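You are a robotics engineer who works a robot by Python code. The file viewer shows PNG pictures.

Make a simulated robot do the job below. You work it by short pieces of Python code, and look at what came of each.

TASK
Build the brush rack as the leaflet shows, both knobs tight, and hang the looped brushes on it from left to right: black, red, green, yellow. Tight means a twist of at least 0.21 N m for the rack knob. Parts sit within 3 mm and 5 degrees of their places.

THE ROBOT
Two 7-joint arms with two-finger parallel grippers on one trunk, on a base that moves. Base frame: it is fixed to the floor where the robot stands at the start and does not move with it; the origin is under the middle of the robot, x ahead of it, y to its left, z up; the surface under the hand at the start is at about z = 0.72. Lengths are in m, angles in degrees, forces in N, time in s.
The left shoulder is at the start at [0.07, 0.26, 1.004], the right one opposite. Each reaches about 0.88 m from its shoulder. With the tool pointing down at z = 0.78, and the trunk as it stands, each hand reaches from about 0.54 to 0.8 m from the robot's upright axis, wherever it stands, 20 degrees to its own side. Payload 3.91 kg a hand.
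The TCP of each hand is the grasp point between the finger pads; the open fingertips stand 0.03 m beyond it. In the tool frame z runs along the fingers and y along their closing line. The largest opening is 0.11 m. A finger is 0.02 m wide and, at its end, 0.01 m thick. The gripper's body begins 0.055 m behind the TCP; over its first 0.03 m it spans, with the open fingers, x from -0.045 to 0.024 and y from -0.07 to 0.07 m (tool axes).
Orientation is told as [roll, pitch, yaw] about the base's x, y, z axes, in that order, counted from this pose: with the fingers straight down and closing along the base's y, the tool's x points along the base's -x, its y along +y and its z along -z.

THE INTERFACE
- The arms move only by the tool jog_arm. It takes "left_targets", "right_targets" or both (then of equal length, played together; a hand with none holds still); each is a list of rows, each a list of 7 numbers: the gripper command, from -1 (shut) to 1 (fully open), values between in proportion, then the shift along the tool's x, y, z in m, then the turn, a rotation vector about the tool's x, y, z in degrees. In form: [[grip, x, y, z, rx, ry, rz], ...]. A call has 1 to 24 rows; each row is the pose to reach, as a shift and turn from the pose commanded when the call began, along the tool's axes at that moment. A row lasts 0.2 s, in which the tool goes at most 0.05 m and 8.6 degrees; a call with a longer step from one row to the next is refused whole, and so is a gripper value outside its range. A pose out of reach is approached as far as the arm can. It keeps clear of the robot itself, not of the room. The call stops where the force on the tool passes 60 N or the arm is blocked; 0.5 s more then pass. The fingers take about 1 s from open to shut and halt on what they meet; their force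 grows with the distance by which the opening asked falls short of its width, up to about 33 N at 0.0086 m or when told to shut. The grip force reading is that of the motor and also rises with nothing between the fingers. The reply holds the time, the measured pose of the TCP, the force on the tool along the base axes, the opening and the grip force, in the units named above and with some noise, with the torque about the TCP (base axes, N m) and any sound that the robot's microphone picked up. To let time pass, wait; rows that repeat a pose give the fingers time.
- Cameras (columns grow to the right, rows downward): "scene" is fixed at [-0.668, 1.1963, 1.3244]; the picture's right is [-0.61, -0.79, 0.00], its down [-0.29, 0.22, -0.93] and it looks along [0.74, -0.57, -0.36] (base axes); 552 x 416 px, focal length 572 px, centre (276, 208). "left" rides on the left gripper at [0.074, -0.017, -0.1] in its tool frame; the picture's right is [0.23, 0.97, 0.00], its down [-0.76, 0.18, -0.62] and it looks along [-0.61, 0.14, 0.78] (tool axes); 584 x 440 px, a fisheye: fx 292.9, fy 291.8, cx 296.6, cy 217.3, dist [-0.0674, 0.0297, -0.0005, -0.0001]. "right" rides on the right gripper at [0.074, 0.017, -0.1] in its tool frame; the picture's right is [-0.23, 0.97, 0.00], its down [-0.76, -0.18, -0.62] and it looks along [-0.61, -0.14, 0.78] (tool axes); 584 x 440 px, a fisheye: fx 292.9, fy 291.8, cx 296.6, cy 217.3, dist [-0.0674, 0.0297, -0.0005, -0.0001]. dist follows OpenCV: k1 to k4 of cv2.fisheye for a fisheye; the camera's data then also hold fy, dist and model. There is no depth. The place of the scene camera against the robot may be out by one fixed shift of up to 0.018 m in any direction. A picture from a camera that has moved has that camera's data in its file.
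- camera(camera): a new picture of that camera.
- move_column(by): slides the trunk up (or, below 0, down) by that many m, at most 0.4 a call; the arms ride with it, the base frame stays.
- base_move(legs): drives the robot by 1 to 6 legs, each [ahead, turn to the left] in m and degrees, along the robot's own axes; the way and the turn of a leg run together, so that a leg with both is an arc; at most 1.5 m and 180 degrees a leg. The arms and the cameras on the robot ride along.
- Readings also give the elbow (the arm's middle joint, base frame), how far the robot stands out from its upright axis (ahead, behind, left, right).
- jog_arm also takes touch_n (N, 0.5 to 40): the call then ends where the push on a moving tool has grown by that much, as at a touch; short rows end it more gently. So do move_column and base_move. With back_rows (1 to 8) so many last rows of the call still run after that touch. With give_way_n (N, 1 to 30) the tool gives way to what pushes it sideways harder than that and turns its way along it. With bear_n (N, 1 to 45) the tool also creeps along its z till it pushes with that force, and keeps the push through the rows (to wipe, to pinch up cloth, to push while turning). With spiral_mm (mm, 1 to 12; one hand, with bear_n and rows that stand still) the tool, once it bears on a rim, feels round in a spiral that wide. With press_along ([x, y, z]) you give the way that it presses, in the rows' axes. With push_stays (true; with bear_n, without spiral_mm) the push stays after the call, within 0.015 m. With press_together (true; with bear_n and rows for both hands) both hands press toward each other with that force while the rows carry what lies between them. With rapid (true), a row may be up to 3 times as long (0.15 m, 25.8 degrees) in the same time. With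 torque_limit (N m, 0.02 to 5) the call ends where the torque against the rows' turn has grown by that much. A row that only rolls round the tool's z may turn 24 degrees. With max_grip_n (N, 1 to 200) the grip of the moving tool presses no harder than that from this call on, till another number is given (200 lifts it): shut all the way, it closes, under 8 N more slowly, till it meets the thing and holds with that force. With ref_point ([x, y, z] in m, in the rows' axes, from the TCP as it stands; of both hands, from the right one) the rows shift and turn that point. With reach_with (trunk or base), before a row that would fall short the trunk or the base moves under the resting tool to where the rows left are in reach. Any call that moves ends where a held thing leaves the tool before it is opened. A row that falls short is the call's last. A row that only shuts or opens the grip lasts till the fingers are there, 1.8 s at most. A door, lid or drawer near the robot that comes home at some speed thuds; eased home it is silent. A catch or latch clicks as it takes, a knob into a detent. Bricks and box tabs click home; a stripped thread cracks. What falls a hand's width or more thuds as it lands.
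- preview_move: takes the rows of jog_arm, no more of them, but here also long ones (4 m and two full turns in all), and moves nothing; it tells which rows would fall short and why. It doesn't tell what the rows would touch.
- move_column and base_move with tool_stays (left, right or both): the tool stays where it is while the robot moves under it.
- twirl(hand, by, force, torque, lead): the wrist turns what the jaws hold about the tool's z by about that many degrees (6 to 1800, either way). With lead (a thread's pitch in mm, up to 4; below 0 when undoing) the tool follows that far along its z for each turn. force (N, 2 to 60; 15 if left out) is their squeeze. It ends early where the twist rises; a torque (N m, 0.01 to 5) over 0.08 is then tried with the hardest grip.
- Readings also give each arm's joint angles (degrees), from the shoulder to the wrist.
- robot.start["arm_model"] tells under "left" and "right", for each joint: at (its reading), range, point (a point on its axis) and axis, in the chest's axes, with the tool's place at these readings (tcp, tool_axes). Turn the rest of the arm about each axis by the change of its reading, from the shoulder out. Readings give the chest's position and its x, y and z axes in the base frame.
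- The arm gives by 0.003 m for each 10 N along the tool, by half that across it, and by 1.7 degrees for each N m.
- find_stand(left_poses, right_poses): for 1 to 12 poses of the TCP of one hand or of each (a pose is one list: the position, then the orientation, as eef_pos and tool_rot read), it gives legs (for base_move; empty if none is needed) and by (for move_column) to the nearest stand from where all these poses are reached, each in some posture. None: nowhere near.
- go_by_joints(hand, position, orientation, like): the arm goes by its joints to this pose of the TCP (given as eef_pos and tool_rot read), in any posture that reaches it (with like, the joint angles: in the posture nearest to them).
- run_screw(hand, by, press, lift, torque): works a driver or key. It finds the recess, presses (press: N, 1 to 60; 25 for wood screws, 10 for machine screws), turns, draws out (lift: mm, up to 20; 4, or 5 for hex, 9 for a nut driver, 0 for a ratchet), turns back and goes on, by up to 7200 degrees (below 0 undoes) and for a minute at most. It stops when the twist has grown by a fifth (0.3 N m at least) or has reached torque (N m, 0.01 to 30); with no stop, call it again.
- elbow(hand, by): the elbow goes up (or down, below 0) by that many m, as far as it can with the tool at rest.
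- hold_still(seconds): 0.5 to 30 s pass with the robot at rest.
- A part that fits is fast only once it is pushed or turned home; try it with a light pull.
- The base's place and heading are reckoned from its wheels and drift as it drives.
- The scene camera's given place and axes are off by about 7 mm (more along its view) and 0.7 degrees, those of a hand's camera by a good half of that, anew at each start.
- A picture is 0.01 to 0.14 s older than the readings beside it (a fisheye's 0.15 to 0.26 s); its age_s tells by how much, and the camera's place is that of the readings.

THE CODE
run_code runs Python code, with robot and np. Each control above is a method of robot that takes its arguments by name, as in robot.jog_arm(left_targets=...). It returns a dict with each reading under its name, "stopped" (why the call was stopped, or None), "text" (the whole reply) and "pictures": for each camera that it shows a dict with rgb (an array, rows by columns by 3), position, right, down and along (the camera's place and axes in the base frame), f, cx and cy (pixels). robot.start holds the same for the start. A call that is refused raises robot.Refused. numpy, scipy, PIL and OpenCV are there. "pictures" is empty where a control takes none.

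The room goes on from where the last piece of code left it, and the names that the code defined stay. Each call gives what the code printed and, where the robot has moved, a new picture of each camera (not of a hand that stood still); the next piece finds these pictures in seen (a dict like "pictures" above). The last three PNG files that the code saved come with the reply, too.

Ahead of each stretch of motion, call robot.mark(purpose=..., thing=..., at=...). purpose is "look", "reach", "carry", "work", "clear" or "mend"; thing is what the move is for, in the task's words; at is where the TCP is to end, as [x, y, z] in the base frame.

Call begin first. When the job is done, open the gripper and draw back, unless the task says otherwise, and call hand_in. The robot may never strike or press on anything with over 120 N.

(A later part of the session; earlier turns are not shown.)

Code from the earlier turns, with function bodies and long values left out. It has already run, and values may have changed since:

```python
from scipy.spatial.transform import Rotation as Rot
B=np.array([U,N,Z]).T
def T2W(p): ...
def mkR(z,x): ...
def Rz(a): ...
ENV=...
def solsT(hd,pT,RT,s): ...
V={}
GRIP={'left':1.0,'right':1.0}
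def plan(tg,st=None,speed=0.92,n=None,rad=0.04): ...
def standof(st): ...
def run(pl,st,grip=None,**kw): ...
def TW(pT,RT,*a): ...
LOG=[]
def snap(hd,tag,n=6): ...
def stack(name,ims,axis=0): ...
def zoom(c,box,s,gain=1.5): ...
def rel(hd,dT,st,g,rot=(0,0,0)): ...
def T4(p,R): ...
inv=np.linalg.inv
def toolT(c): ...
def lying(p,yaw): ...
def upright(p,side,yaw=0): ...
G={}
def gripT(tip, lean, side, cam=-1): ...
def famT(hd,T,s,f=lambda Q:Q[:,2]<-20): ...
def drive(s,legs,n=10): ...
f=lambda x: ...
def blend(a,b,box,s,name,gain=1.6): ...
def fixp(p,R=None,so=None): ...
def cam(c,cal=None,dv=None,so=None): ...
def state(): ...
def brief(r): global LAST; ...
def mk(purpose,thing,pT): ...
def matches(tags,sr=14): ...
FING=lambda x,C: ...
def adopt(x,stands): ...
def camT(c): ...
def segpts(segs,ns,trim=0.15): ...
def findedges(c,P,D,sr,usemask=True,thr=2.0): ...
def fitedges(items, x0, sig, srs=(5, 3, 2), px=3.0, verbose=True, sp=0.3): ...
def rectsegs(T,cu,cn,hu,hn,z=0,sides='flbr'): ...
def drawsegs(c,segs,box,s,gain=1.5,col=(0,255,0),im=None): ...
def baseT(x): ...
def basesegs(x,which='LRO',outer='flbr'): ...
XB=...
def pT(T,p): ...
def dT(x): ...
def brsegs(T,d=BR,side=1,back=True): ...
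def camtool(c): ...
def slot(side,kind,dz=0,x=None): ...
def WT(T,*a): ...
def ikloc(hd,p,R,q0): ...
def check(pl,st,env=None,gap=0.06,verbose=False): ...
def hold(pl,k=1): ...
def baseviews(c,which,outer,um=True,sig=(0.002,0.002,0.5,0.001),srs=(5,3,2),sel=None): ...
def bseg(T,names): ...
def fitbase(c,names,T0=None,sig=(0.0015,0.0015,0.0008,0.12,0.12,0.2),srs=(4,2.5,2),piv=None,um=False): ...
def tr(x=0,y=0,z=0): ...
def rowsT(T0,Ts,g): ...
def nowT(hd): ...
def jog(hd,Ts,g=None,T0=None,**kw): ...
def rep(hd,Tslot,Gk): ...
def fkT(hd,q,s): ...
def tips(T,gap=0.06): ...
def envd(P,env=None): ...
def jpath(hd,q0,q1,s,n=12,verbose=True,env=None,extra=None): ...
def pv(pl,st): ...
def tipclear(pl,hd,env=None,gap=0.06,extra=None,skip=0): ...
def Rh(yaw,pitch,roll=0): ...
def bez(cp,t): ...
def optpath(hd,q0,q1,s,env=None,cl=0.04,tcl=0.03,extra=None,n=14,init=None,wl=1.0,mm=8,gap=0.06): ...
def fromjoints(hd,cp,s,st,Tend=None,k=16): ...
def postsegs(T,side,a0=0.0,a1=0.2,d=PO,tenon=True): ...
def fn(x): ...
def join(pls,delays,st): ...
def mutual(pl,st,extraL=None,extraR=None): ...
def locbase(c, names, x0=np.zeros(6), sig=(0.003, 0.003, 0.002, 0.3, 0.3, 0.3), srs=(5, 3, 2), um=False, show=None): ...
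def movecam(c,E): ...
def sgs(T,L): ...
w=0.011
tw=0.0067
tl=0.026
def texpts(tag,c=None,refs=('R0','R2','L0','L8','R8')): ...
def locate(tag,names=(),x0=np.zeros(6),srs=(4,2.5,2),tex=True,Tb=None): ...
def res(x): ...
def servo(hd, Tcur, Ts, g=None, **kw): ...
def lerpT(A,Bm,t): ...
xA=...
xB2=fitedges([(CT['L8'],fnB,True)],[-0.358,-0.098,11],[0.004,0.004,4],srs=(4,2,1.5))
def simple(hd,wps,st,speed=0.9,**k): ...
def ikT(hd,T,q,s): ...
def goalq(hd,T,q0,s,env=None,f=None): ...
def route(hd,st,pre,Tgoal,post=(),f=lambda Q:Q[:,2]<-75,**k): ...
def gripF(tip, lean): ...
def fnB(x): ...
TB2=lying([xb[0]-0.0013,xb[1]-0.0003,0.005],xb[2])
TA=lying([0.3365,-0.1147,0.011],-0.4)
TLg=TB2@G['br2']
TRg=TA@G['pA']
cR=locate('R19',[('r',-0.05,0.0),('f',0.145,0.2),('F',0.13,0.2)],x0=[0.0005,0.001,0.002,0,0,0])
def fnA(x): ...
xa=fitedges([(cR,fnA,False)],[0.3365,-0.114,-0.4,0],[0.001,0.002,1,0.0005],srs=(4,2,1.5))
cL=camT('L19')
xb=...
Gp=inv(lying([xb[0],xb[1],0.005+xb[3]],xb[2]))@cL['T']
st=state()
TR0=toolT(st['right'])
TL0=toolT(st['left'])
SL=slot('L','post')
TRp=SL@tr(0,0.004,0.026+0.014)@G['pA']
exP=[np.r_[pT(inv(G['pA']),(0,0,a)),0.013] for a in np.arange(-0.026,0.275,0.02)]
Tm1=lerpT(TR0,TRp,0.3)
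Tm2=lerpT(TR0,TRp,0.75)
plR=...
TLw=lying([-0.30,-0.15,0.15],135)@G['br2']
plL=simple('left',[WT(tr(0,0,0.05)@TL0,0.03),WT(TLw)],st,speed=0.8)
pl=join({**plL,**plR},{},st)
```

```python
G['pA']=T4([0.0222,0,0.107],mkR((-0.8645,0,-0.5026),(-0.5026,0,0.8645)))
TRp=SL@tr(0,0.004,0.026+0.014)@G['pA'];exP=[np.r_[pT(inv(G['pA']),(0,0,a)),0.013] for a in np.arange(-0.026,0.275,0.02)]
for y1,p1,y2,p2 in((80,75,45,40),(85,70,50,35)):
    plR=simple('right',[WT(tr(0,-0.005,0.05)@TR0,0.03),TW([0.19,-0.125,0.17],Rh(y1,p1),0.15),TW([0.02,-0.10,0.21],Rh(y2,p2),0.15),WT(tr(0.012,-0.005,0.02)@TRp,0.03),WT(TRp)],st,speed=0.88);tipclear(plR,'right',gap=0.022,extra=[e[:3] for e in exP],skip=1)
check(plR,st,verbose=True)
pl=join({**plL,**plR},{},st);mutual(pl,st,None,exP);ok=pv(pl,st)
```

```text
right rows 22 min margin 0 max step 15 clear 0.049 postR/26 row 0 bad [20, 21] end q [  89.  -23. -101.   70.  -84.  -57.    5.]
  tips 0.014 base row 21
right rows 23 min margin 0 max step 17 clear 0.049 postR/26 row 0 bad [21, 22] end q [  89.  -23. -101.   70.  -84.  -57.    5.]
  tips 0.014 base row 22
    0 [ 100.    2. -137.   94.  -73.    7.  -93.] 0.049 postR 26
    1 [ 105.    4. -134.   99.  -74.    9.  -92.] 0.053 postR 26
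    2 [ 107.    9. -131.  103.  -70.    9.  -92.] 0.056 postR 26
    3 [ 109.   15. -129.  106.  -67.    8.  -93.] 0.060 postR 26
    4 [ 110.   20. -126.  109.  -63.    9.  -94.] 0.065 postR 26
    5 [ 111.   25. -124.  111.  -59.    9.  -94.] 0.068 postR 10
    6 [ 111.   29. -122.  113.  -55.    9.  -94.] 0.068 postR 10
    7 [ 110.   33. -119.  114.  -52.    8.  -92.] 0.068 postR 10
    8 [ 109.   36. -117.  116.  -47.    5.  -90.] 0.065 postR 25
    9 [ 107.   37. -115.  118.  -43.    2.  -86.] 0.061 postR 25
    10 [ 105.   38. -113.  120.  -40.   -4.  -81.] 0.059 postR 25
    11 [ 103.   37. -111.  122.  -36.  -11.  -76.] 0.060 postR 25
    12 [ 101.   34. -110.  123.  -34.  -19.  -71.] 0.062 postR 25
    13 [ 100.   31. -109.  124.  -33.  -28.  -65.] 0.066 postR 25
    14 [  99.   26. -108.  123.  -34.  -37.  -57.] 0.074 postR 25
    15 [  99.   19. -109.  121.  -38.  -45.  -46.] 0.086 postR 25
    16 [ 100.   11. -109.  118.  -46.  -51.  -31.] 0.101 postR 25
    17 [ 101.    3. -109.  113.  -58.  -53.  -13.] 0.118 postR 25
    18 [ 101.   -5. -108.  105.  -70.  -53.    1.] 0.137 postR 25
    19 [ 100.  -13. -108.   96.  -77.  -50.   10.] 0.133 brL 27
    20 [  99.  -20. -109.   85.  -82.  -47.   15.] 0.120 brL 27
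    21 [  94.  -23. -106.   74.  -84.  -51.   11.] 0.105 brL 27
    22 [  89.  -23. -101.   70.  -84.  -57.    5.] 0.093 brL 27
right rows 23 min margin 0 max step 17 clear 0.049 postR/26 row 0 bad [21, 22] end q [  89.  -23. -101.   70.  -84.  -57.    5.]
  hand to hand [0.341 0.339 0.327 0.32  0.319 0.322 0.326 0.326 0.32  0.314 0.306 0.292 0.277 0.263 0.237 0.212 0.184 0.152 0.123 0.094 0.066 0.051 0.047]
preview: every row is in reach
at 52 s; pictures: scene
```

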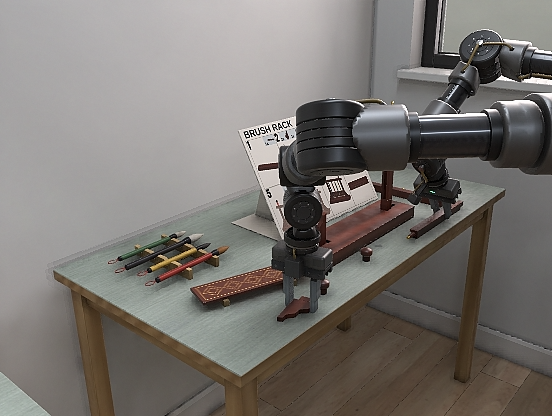

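```python
s=standof(st);Q=solsT('right',TRp[:3,3],TRp[:3,:3],s);o=np.argsort(Q[:,4]);print(Q[o[::max(1,len(o)//14)]].round(0))
for y1,p1,y2,p2,z2 in((85,55,40,20,0.2),(85,55,30,15,0.2),(80,50,25,18,0.195)):
    plR=simple('right',[WT(tr(0,-0.005,0.05)@TR0,0.03),TW([0.17,-0.125,0.18],Rh(y1,p1),0.15),TW([-0.03,-0.085,z2],Rh(y2,p2),0.1),WT(tr(0.012,-0.005,0.015)@TRp,0.02),WT(TRp)],st,speed=0.92);tipclear(plR,'right',gap=0.022,extra=[e[:3] for e in exP],skip=1)
```

```text
[[  67.  -19.  -68.   70.  -83.  -90.  -28.]
 [  65.  -17.  -66.   73.  -77.  -92.  -36.]
 [  64.  -16.  -66.   75.  -69.  -93.  -44.]
 [  62.  -14.  -67.   78.  -59.  -94.  -54.]
 [  62.  -13.  -69.   80.  -47.  -94.  -64.]
 [  61.  -11.  -71.   82.  -35.  -94.  -74.]
 [  61.  -10.  -74.   83.  -22.  -94.  -84.]
 [  61.  -10.  -78.   84.   -8.  -94.  -94.]
 [  62.  -10.  -81.   84.    5.  -94. -104.]
 [  62.  -10.  -84.   84.   19.  -94. -114.]
 [  62.  -11.  -88.   82.   32.  -94. -124.]
 [  63.  -12.  -90.   81.   44.  -94. -134.]
 [  63.  -14.  -92.   78.   56.  -94. -144.]
 [  62.  -16.  -93.   76.   67.  -93. -154.]
 [  61.  -18.  -93.   73.   75.  -92. -162.]
 [  60.  -20.  -91.   70.   83.  -90. -172.]]
right rows 23 min margin 7 max step 27 clear 0.050 postR/26 row 0 bad [] end q [ 64. -16. -66.  75. -68. -93. -46.]
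  tips 0.014 base row 22
right rows 24 min margin 10 max step 12 clear 0.050 postR/26 row 0 bad [] end q [  62.  -10.  -81.   84.    3.  -94. -103.]
  tips 0.014 base row 23
right rows 23 min margin 10 max step 16 clear 0.050 postR/26 row 0 bad [] end q [ 61. -12. -71.  82. -34. -94. -75.]
  tips 0.014 base row 22
at 52 s; pictures: none, as the robot has not moved
```

```python
plR=simple('right',[WT(tr(0,-0.005,0.05)@TR0,0.03),TW([0.17,-0.125,0.18],Rh(85,55),0.15),TW([-0.03,-0.085,0.2],Rh(30,15),0.1),WT(tr(0.012,-0.005,0.015)@TRp,0.02),WT(TRp)],st,speed=0.96)
tipclear(plR,'right',env={k:v for k,v in ENV.items() if k not in('base','brL','table')},gap=0.022,extra=[e[:3] for e in exP],skip=1)
tipclear(plR,'right',env={'brL':ENV['brL']},gap=0.022,extra=[e[:3] for e in exP],skip=1)
pl=join({**plL,**plR},{},st);mutual(pl,st,None,exP)
if pv(pl,st):
    mk('carry','left post into the base',(SL@G['pA'])[:3,3])
    r=run(hold(pl) if len(pl['right'][0])<24 else pl,st)
    snap('left','L20');snap('right','R20')
```

```text
right rows 23 min margin 10 max step 12 clear 0.050 postR/26 row 0 bad [] end q [  62.  -10.  -80.   84.    1.  -94. -101.]
  tips 0.065 rail row 3
  tips 0.016 brL row 22
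  hand to hand [0.342 0.336 0.324 0.317 0.316 0.32  0.33  0.335 0.336 0.335 0.328 0.317 0.303 0.278 0.251 0.224 0.198 0.164 0.127 0.099 0.072 0.052 0.047]
preview: every row is in reach
t=57.2 stopped=None
  L T[-0.2928 -0.1573  0.1745] gap 0.0431 gf 32.8 F[-0.1  0.5  0.1] M[-0.05  0.   -0.01] q[ 114.   42. -119.  120.  -71.   10.   30.]
  R T[-0.1343 -0.0165  0.179 ] gap 0.0212 gf 33.0 F[-0.4 -0.1 -0.7] M[-0.02 -0.05  0.02] q[  62.  -10.  -82.   84.    9.  -94. -107.] 
  chest z 1.120 []
at 57 s; pictures: scene, right, left
```

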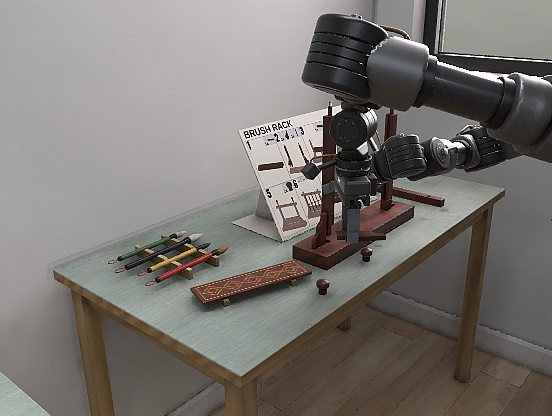

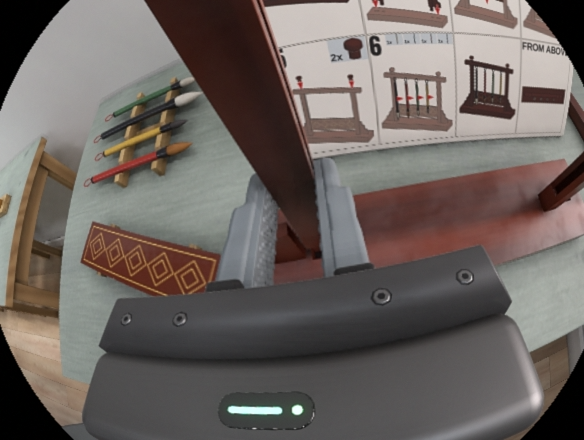

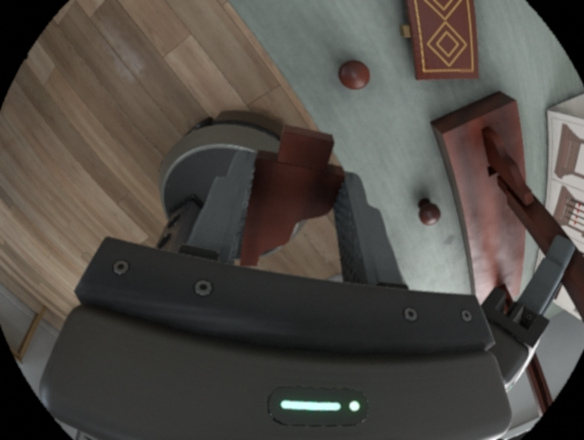

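```python
nR=[('b',-0.085,0.1),('f',0.02,0.2),('b',0.16,0.2)]
cR=locate('R20',nR)
nL=[('l',-0.05,0.05),('f',-0.2,0.05),('b',-0.2,-0.15),('b',0.0,0.1),'pLf']
cL=locate('L20',nL)
Tp=cR['T']@inv(G['pA']);E=inv(SL)@Tp;print(E[:3,3]*1e3,Rot.from_matrix(E[:3,:3]).as_rotvec(degrees=True))
allp=lambda T:sgs(T,[((w,w,0),(w,w,0.2)),((w,-w,0),(w,-w,0.2)),((-w,-w,0),(-w,-w,0.2)),((w,w,0),(w,-w,0)),((w,-w,0),(-w,-w,0)),((tw,tw,0),(tw,tw,-tl)),((tw,-tw,0),(tw,-tw,-tl)),((tw,tw,-tl),(tw,-tw,-tl)),((tw,-tw,-tl),(-tw,-tw,-tl))])
mo=bseg(baseT(XB),['pL'+s for s in'flbr']);bl=(465,130,584,270);bx=(240,160,350,290)
stack('a.png',[drawsegs(cL,allp(Tp)+mo,bl,7,2.4),zoom(cL,bl,7,3)],1)
stack('b.png',[drawsegs(cR,allp(Tp)+mo+brsegs(slot('L','br')),bx,7,2.4),zoom(cR,bx,7,3)],1)
```

```text
R20 {'leaf': 235, 'table': 70} tex only [-1.92 -0.14 -2.11 -0.1   0.14  0.09] all [-1.63 -0.05 -2.23 -0.09  0.15  0.13] res tex 0.12 edge 0.10
L20 {'leaf': 27, 'table': 11} tex only [ 1.05 -0.79  0.23 -0.01 -0.05  0.02] all [ 1.71 -0.81  1.56 -0.11  0.1   0.05] res tex 0.09 edge 0.08
[-2.5681  6.8704 42.0838] [-0.0298  0.1054 -0.0443]
at 57 s; pictures: a.png, b.png
```

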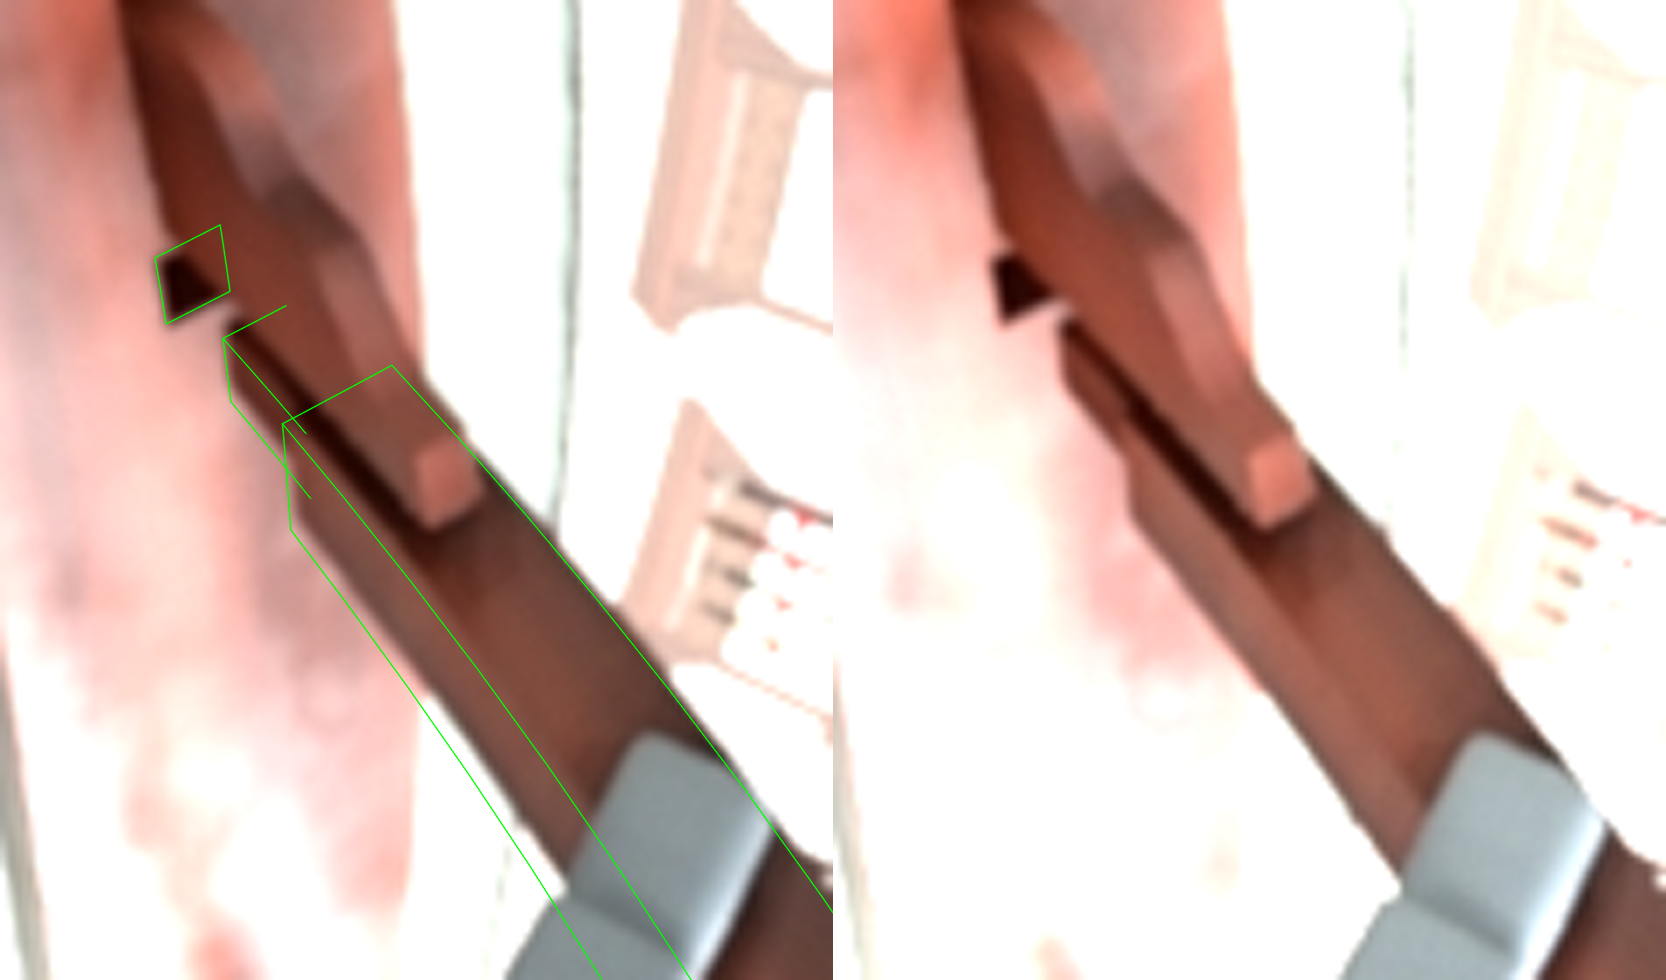

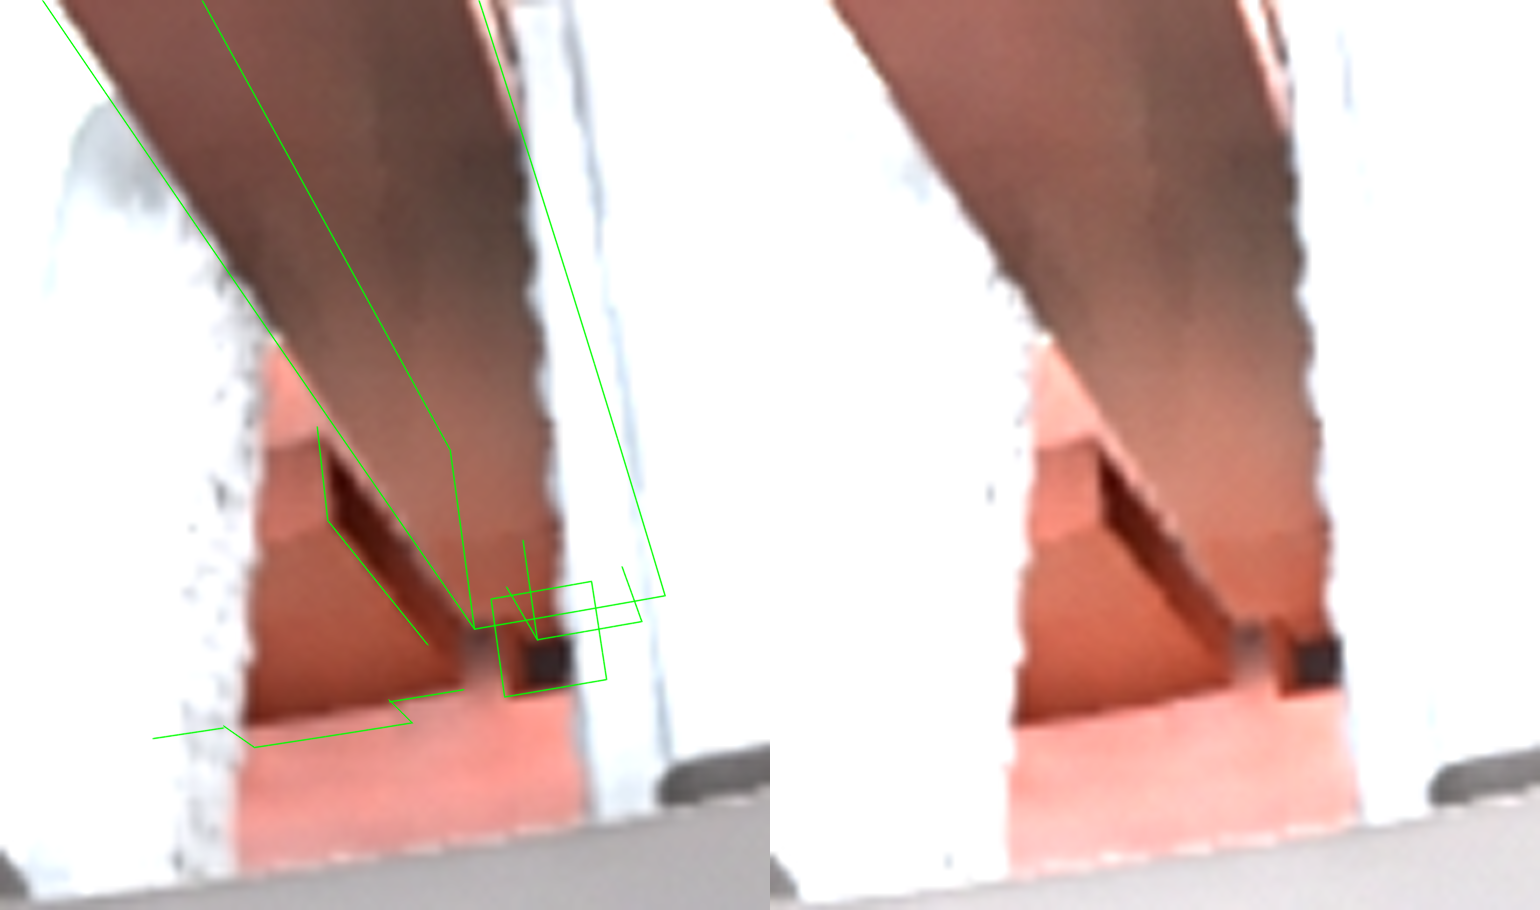

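```python
sRr=[((w,-w,0.01),(w,-w,0.075)),((w,-w,0.11),(w,-w,0.175)),((w,w,0.12),(w,w,0.175)),((w,-w,0),(w,-0.008,0))]
sLl=[((w,w,0.003),(w,w,0.07)),((w,-w,0.025),(w,-w,0.075)),((-w,-w,0.02),(-w,-w,0.075)),((tw,tw,-0.007),(tw,tw,-tl)),((tw,tw,-tl),(tw,-tw,-tl)),((w,w,0),(w,-0.002,0))]
def fitpost(Tp,sig=(0.0015,0.0007,0.002,0.3,0.6,0.2),srs=(3,2,1.5)):
    xi=fitedges([(cR,lambda x:sgs(Tp@dT(x),sRr),False),(cL,lambda x:sgs(Tp@dT(x),sLl),False)],np.zeros(6),sig,srs=srs,sp=0.4);T=Tp@dT(xi)
    E=inv(SL)@T;print('post in slot',E[:3,3]*1e3,Rot.from_matrix(E[:3,:3]).as_rotvec(degrees=True),'tenon tip',pT(E,(0,0,-tl))*1e3);return T
Tp2=fitpost(Tp)
stack('a.png',[drawsegs(cL,sgs(Tp2,sLl)+mo,bl,7,2.4),drawsegs(cR,sgs(Tp2,sRr)+mo,(240,150,359,290),7,2.4)],1)
```

```text
x [-0.0011 -0.0014  0.0001 -0.3042 -0.5791  0.0521] 
+- [0.0002 0.0003 0.0006 0.1137 0.1431 0.1955] [(47, 0.12), (36, 0.31)]
post in slot [-3.6253  5.4767 42.162 ] [-0.3341 -0.4736  0.0082] tenon tip [-3.4104  5.3251 16.1633]
at 57 s; pictures: a.png
```

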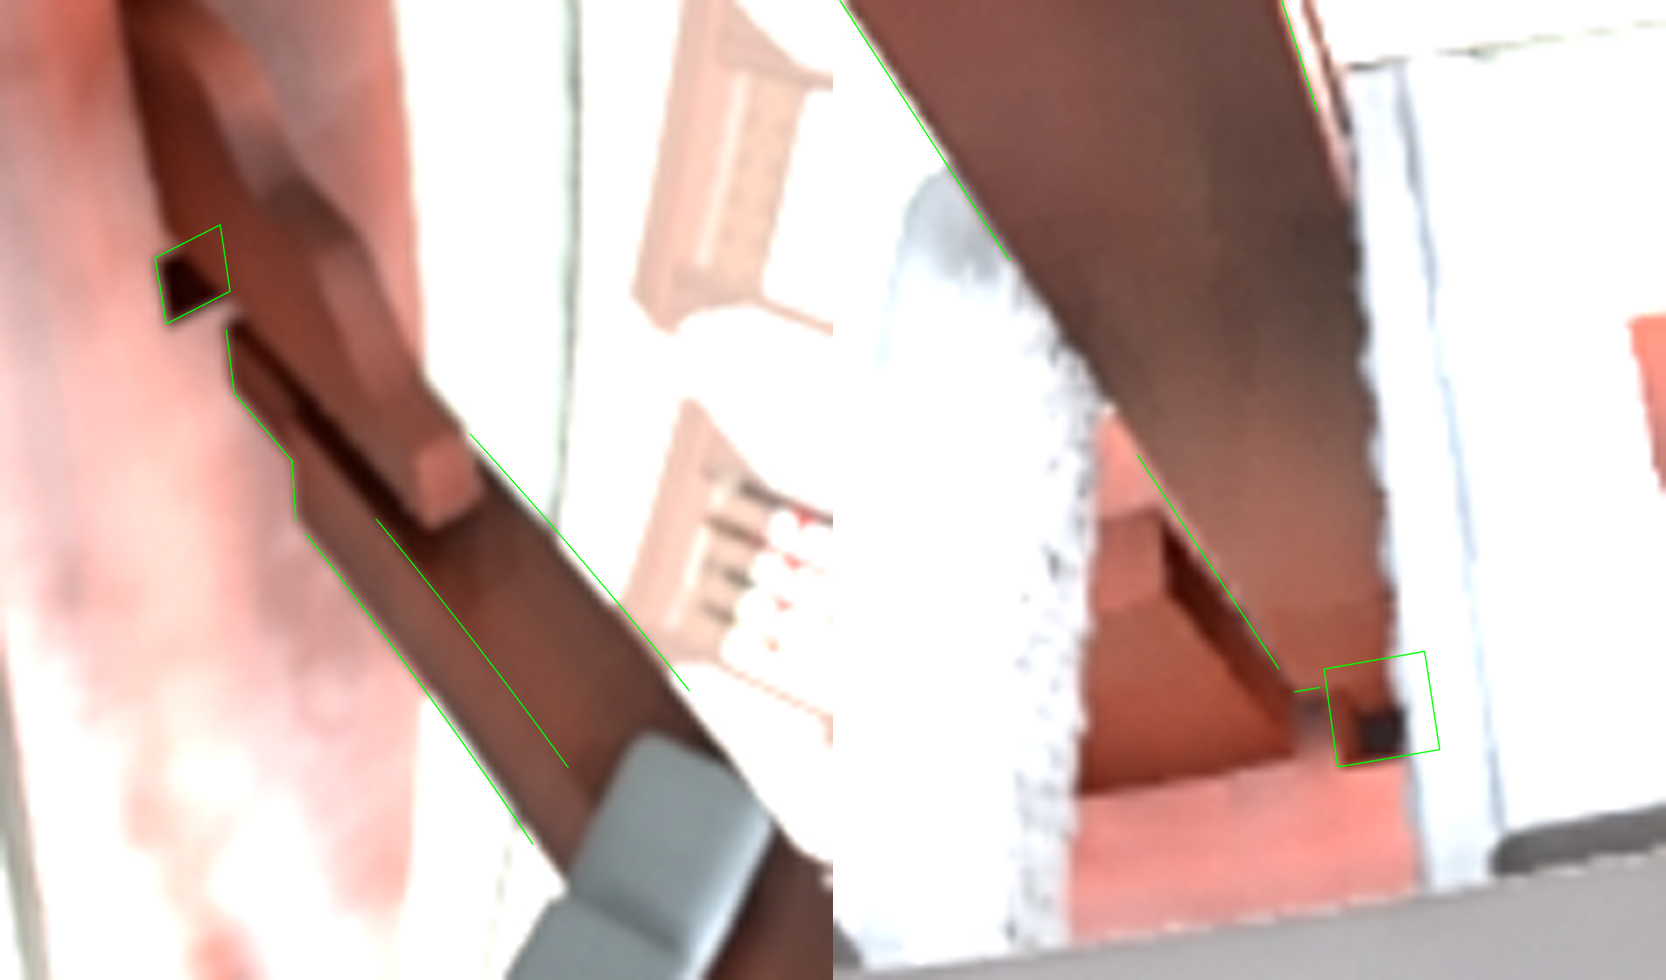

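```python
Tp2=SL@dT([-0.0032,0.0056,0.042,-0.2,-0.25,0]);G['pA']=inv(Tp2)@cR['T']
Tt=SL@tr(0,0,0.030)@G['pA']
r=servo('right',cR['T'],[lerpT(cR['T'],Tt,0.7),Tt,Tt,Tt])
snap('left','L21');snap('right','R21')
cR=locate('R21',nR);cL=locate('L21',nL[:-1])
Tp=cR['T']@inv(G['pA']);E=inv(SL)@Tp;print(E[:3,3]*1e3,Rot.from_matrix(E[:3,:3]).as_rotvec(degrees=True))
Tp2=fitpost(Tp,(0.001,0.0005,0.001,0.2,0.3,0.2))
bl=(475,150,535,220);bx=(285,225,345,295)
stack('a.png',[drawsegs(cL,sgs(Tp2,sLl)+mo,bl,13,1.9),zoom(cL,bl,13,2.2)],1)
stack('b.png',[drawsegs(cR,sgs(Tp2,sRr)+mo,bx,13,1.9),zoom(cR,bx,13,2.2)],1)
```

```text
t=58.0 stopped=None
  L T[-0.2929 -0.1572  0.1744] gap 0.0431 gf 33.1 F[-0.2  0.8 -0.9] M[ 0.02 -0.02  0.02] q[ 114.   42. -119.  120.  -71.   10.   30.]
  R T[-0.1409 -0.0205  0.1695] gap 0.0212 gf 33.3 F[ 0.4  0.6 -0.7] M[-0.   -0.06 -0.04] q[  62.  -10.  -84.   83.    9.  -93. -106.] 
  chest z 1.120 []
R21 {'leaf': 225, 'table': 67} tex only [-2.21  0.19 -1.72 -0.1   0.07 -0.06] all [-1.81  0.5  -1.69 -0.13  0.09 -0.01] res tex 0.13 edge 0.06
L21 {'leaf': 32, 'table': 11} tex only [ 1.9  -1.54  0.11  0.1   0.05  0.1 ] all [ 2.4  -1.49  1.28  0.01  0.16  0.13] res tex 0.11 edge 0.07
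[ 0.0736 -1.1262 29.2088] [-0.1039 -0.11    0.0935]
x [-0.0008 -0.0002 -0.0001 -0.1303 -0.1631  0.052 ] 
+- [0.0002 0.0002 0.0006 0.0673 0.1246 0.1936] [(57, 0.07), (35, 0.19)]
post in slot [-0.7756 -1.3184 29.0954] [-0.2342 -0.2731  0.1455] tenon tip [-0.6515 -1.4245  3.096 ]
at 58 s; pictures: scene, right, a.png, b.png
```

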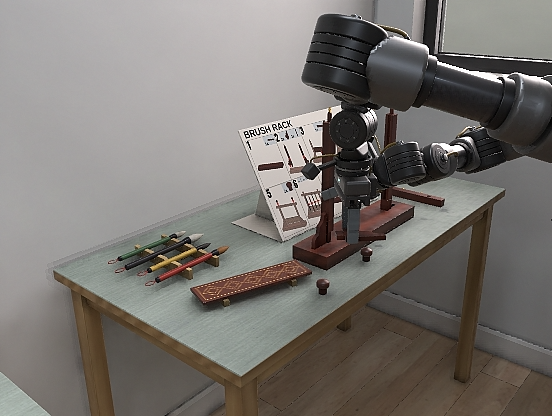

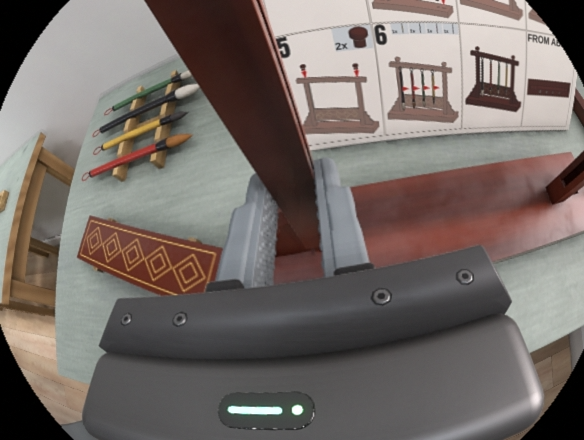

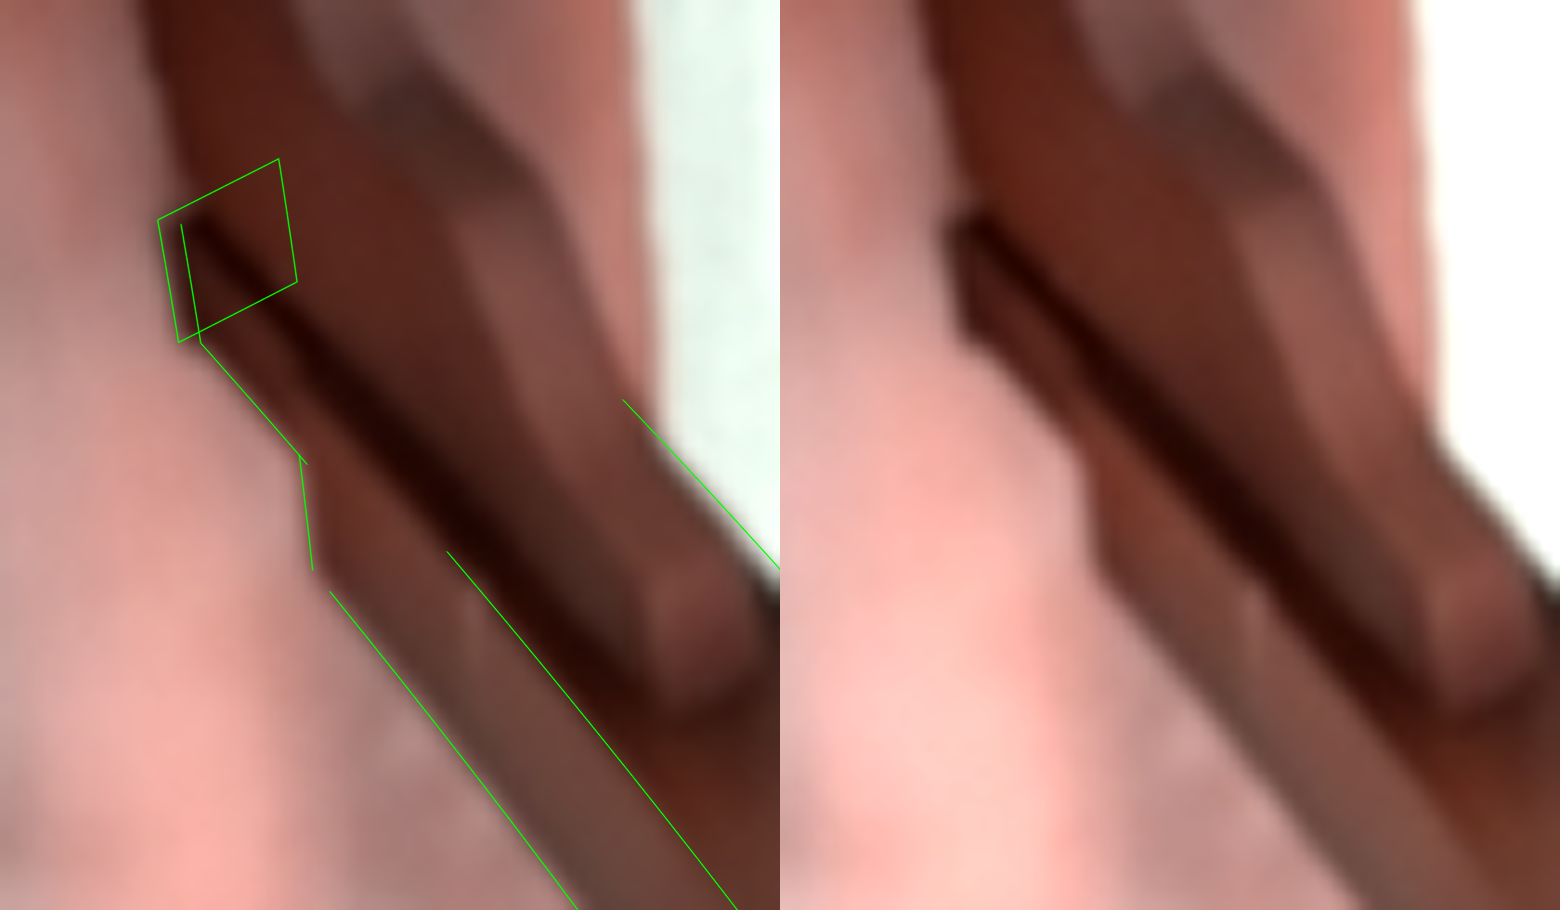

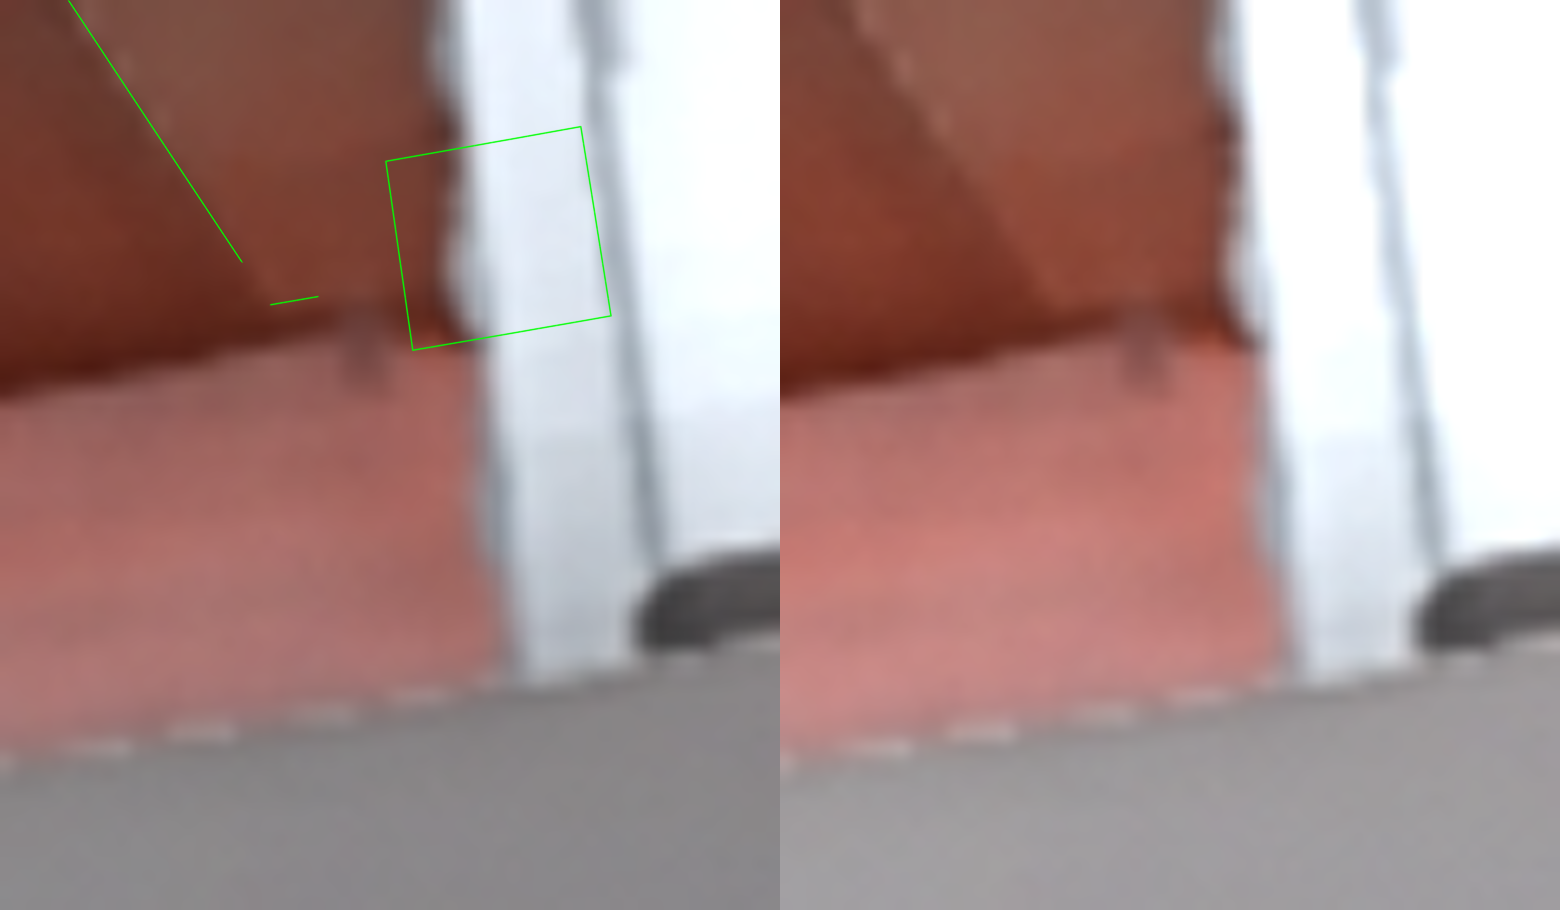

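```python
Tcur=SL@dT([-0.0004,-0.0012,0.0292,-0.15,-0.15,0.1])@G['pA']
mk('work','left post into its mortise',(SL@G['pA'])[:3,3])
T0=nowT('right')
r=servo('right',Tcur,[SL@tr(0,0,a*1e-3)@G['pA'] for a in(29,27.5,26,24.5,23,21,18,14,10,6,3.5,2,0.5,-1,-2.5,-4,-5.5)],touch_n=7)
print('moved',(nowT('right')[:3,3]-T0[:3,3])*1e3)
snap('left','L22');snap('right','R22')
stack('a.png',[zoom(V['L22'],(465,110,584,270),6,2.2),zoom(V['R22'],(240,130,359,290),6,2.2)],1)
```

```text
t=61.6 stopped=stopped in row 16 (right hand): the force on the tool changed by as much as was asked; the commanded pose now lies on the row's line, as far along as the tool got
  L T[-0.2928 -0.1575  0.1745] gap 0.0431 gf 33.2 F[ 0.3 -0.3  0.7] M[-0.02 -0.04  0.02] q[ 114.   42. -119.  120.  -71.   10.   30.]
  R T[-0.1386 -0.0212  0.1384] gap 0.0212 gf 32.4 F[-0.6  0.4  0.6] M[ 0.07 -0.02  0.01] q[  61.  -10.  -88.   81.   10.  -91. -102.] 
  chest z 1.120 []
moved [  0.582   -1.7799 -26.5247]
at 62 s; pictures: scene, right, a.png
```

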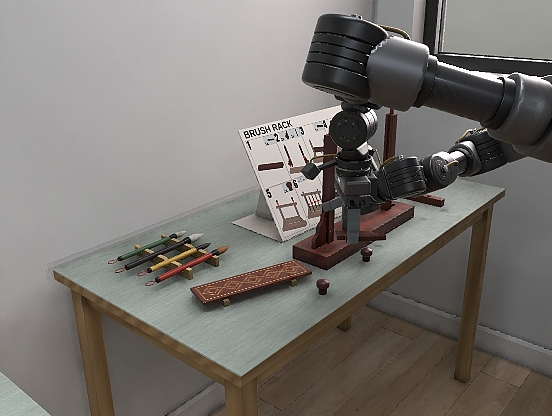

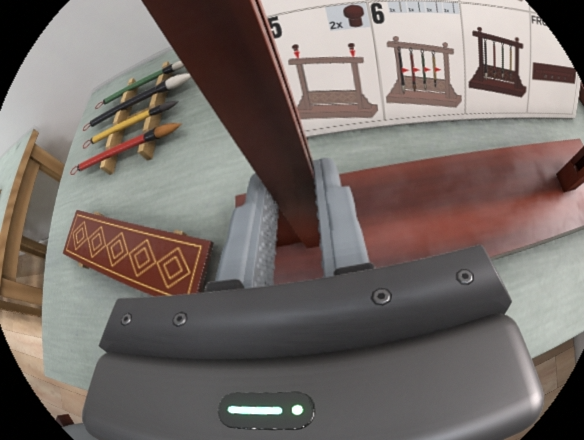

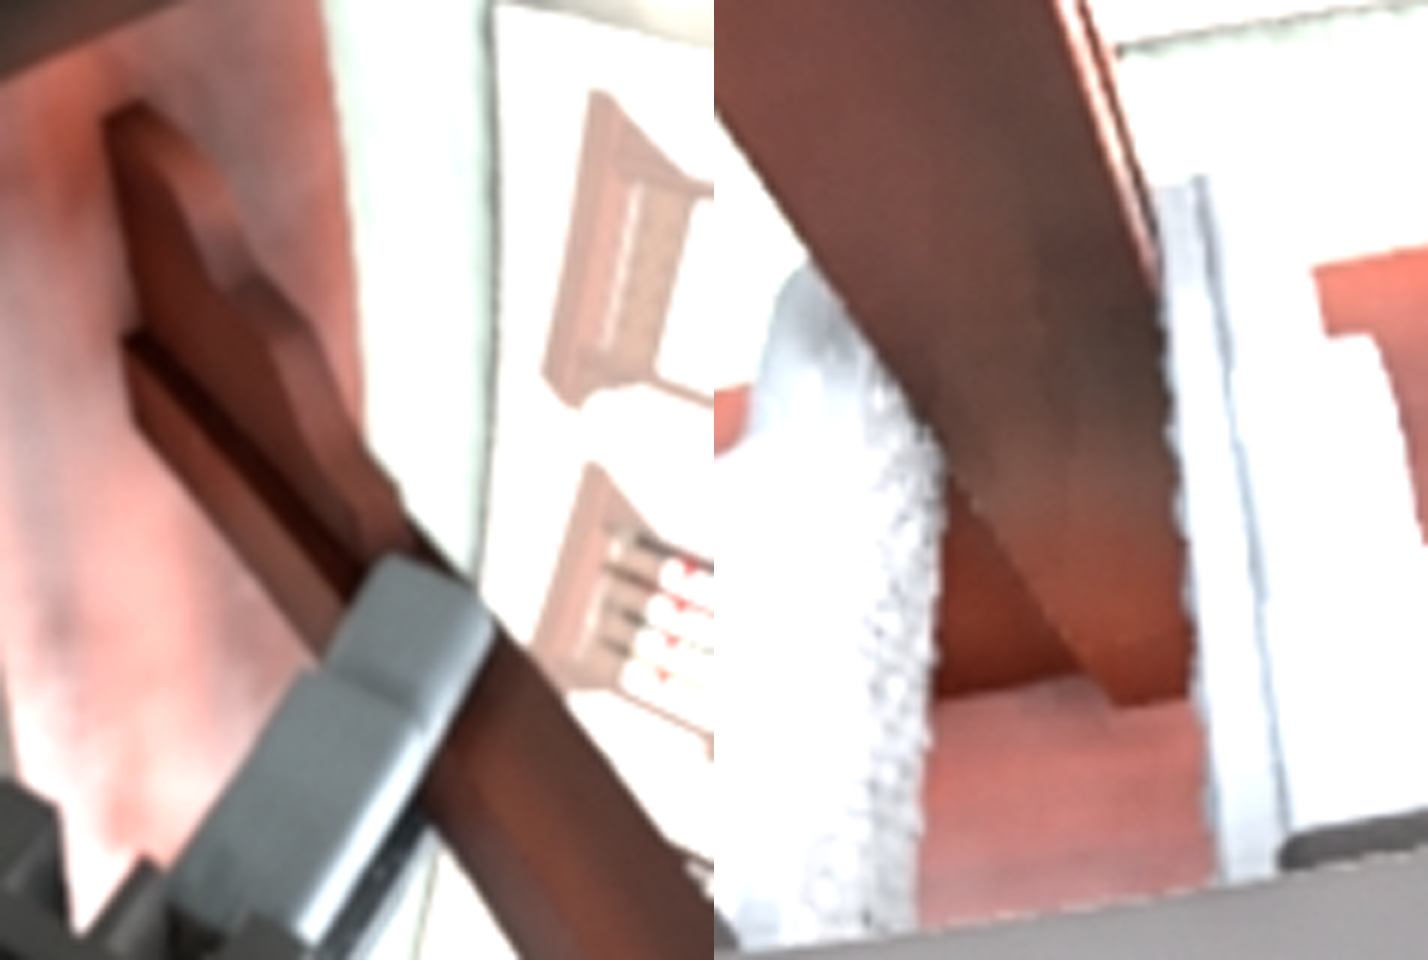

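```python
cR=locate('R22',nR);cL=locate('L22',nL[:-1])
Tp=cR['T']@inv(G['pA']);E=inv(SL)@Tp;print(E[:3,3]*1e3)
sLl=[((w,w,0.003),(w,w,0.06)),((w,-w,0.005),(w,-w,0.06)),((w,w,0),(w,-w,0)),((w,-w,0),(0.006,-w,0)),((w,w,0.11),(w,w,0.14)),((-w,-w,0.11),(-w,-w,0.14))]
Tp2=fitpost(SL,(0.0004,0.0004,0.002,0.5,0.5,0.5))
stack('a.png',[drawsegs(cL,sgs(Tp2,sLl),(470,140,584,280),7,2.2),drawsegs(cR,sgs(Tp2,sRr),(240,140,354,280),7,2.2)],1)
print(LOG[-2:])
```

```text
R22 {'leaf': 184, 'table': 70} tex only [-2.46 -0.22 -0.09  0.07  0.09 -0.05] all [-2.1   0.12  0.03  0.02  0.11  0.  ] res tex 0.13 edge 0.06
L22 {'leaf': 32, 'table': 12} tex only [ 1.3  -1.21  0.69  0.02 -0.04  0.04] all [ 1.86 -1.42  1.75 -0.04  0.08  0.08] res tex 0.09 edge 0.10
[0.9799 0.1374 0.9915]
x [-0.0001  0.0001  0.0015  0.0491  0.191   0.249 ] 
+- [0.0002 0.0001 0.0005 0.0675 0.1041 0.3687] [(55, 0.1), (35, 0.07)]
post in slot [-0.1087  0.1213  1.517 ] [0.049 0.191 0.249] tenon tip [ -0.1954   0.1433 -24.4828]
[('left', array([ 0.0001,  0.    , -0.0002]), array([-0.002 ,  0.0946,  0.0059])), ('right', array([-0.0015,  0.0017,  0.0019]), array([ 0.1501, -0.0138, -0.1312]))]
at 62 s; pictures: a.png
```

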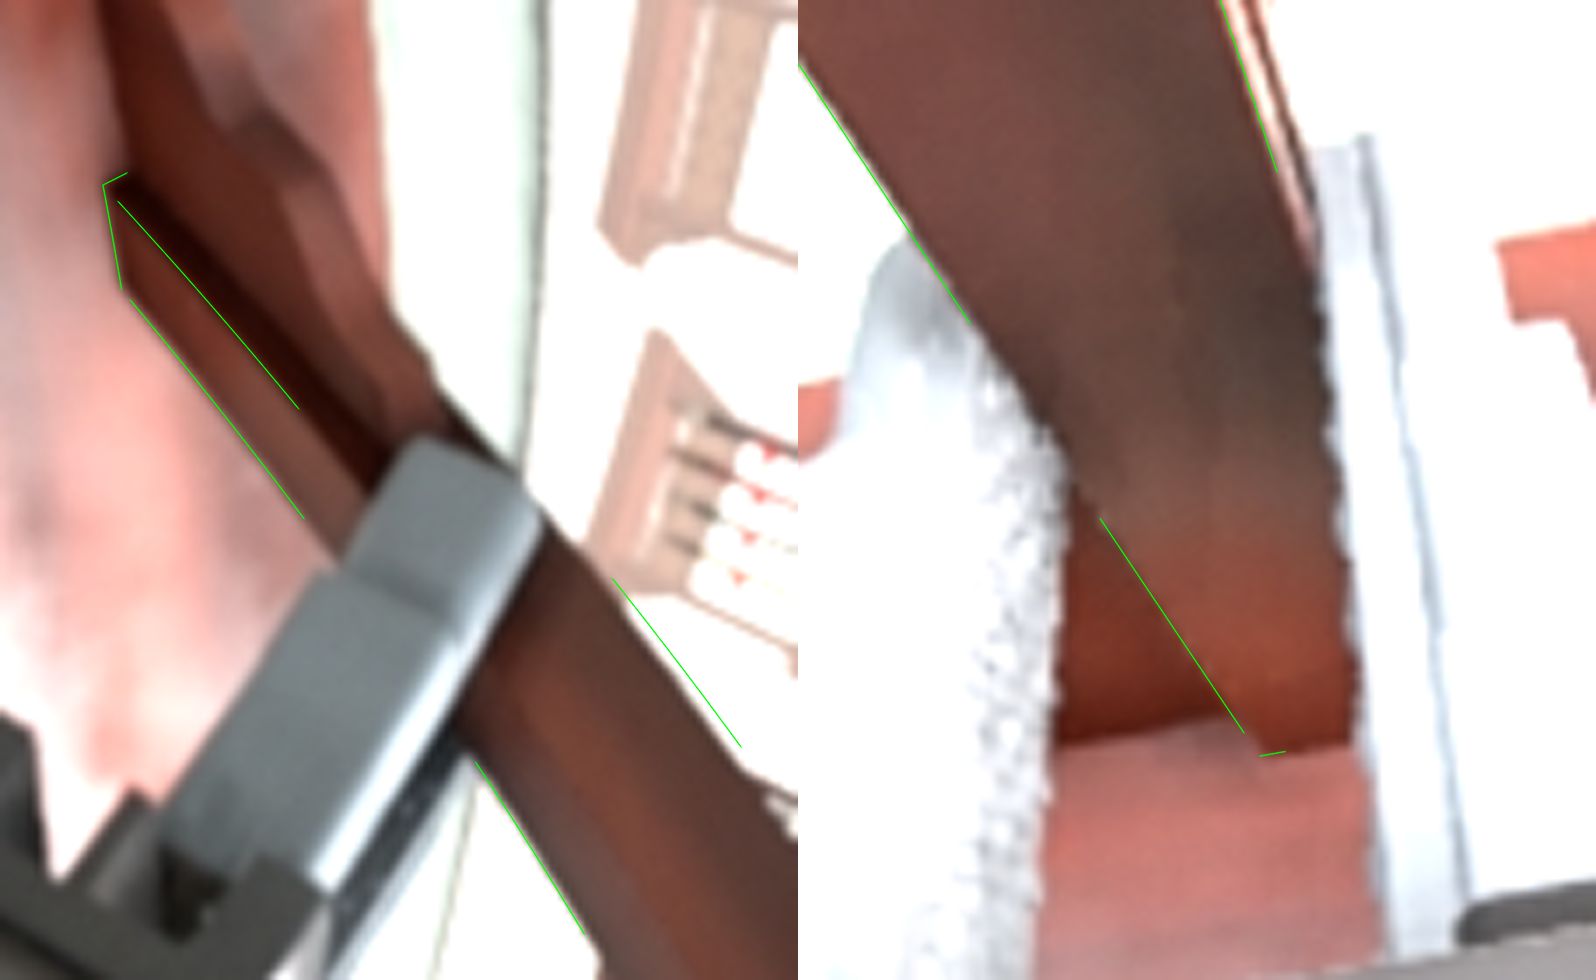

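```python
ENV['postL']=(pT(SL,(0,0,0.135)),(0.011,0.011,0.135),Rz(XB[2]))
st=state();TR0=toolT(st['right']);TL0=toolT(st['left'])
HB=lying([-0.07,-0.14,0.16],135);TLh=HB@G['br2'];TRpre=HB@G['br2_R']@tr(0,0,-0.05)
Ta=TR0@tr(0,0,-0.05);Tm=lerpT(Ta,TRpre,0.45);Tm[:3,3]=[-0.05,-0.125,0.17]
plR=simple('right',[WT(Ta,0.015),WT(Tm,0.08),WT(TRpre)],st,verbose=True);tipclear(plR,'right',gap=0.044,skip=1)
plL=simple('left',[WT(TLh)],st,speed=0.7)
exB=[np.r_[pT(inv(G['br2']),p),0.008] for p in((0,0.017,0.075),(0,0.015,0.05),(0,0,0.04),(0,0,-0.01))]
pl=join({**plL,**plR},{'left':len(plR['right'][0])-len(plL['left'][0])+1},st);mutual(pl,st,exB,None);ok=pv(pl,st)
```

```text
0 [  62.  -10.  -88.   84.   10.  -95. -102.] 0.060 postL 10
    1 [  62.   -9.  -88.   91.   11. -100. -101.] 0.089 postL 10
    2 [  59.   -5.  -85.   99.   12.  -97. -102.] 0.097 postL 27
    3 [  54.   -1.  -79.  106.   13.  -94. -105.] 0.107 postL 27
    4 [  46.    2.  -71.  112.   14.  -90. -111.] 0.117 postL 27
    5 [  33.    0.  -58.  116.   13.  -86. -124.] 0.105 chest 2
    6 [  15.  -14.  -35.  120.    7.  -83. -147.] 0.062 chest 2
    7 [   9.  -23.  -31.  124.   25.  -87. -172.] 0.047 chest 2
    8 [   9.  -23.  -31.  128.   30.  -92. -172.] 0.047 chest 2
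    9 [  10.  -23.  -31.  131.   36.  -98. -172.] 0.047 chest 2
    10 [  11.  -23.  -31.  134.   42. -104. -172.] 0.046 chest 2
    11 [  12.  -23.  -29.  138.   48. -111. -172.] 0.046 chest 2
    12 [  12.  -23.  -28.  140.   53. -115. -172.] 0.046 chest 2
    13 [  10.  -23.  -29.  143.   60. -115. -172.] 0.046 chest 2
    14 [  10.  -23.  -30.  144.   64. -115. -172.] 0.046 chest 2
    15 [  10.  -23.  -31.  144.   67. -115. -172.] 0.046 chest 2
right rows 16 min margin 0 max step 25 clear 0.046 chest/2 row 11 bad [7, 8, 9, 10, 11, 12, 13, 14, 15] end q [  10.  -23.  -31.  144.   67. -115. -172.]
  tips 0.032 postL row 1
left rows 9 min margin 13 max step 5 clear 0.069 postL/10 row 8 bad [] end q [ 111.    9. -109.  108.  -69.   15.   53.]
  hand to hand [0.043 0.028 0.053 0.075 0.098 0.119 0.14  0.142 0.131 0.11  0.087 0.071 0.055 0.045 0.026 0.009 0.002]
preview: right hand would fall short: row 7, 8, 9, 10, 11, 12, 13, 14, 15, 16, 17 (row 7: the arm would meet the robot's body; short by 0.006 m and 2.0 degrees; another posture of the arm reaches the last pose; with reach_with the robot looks for a place from which the rows are in reach)
at 62 s; pictures: scene
```

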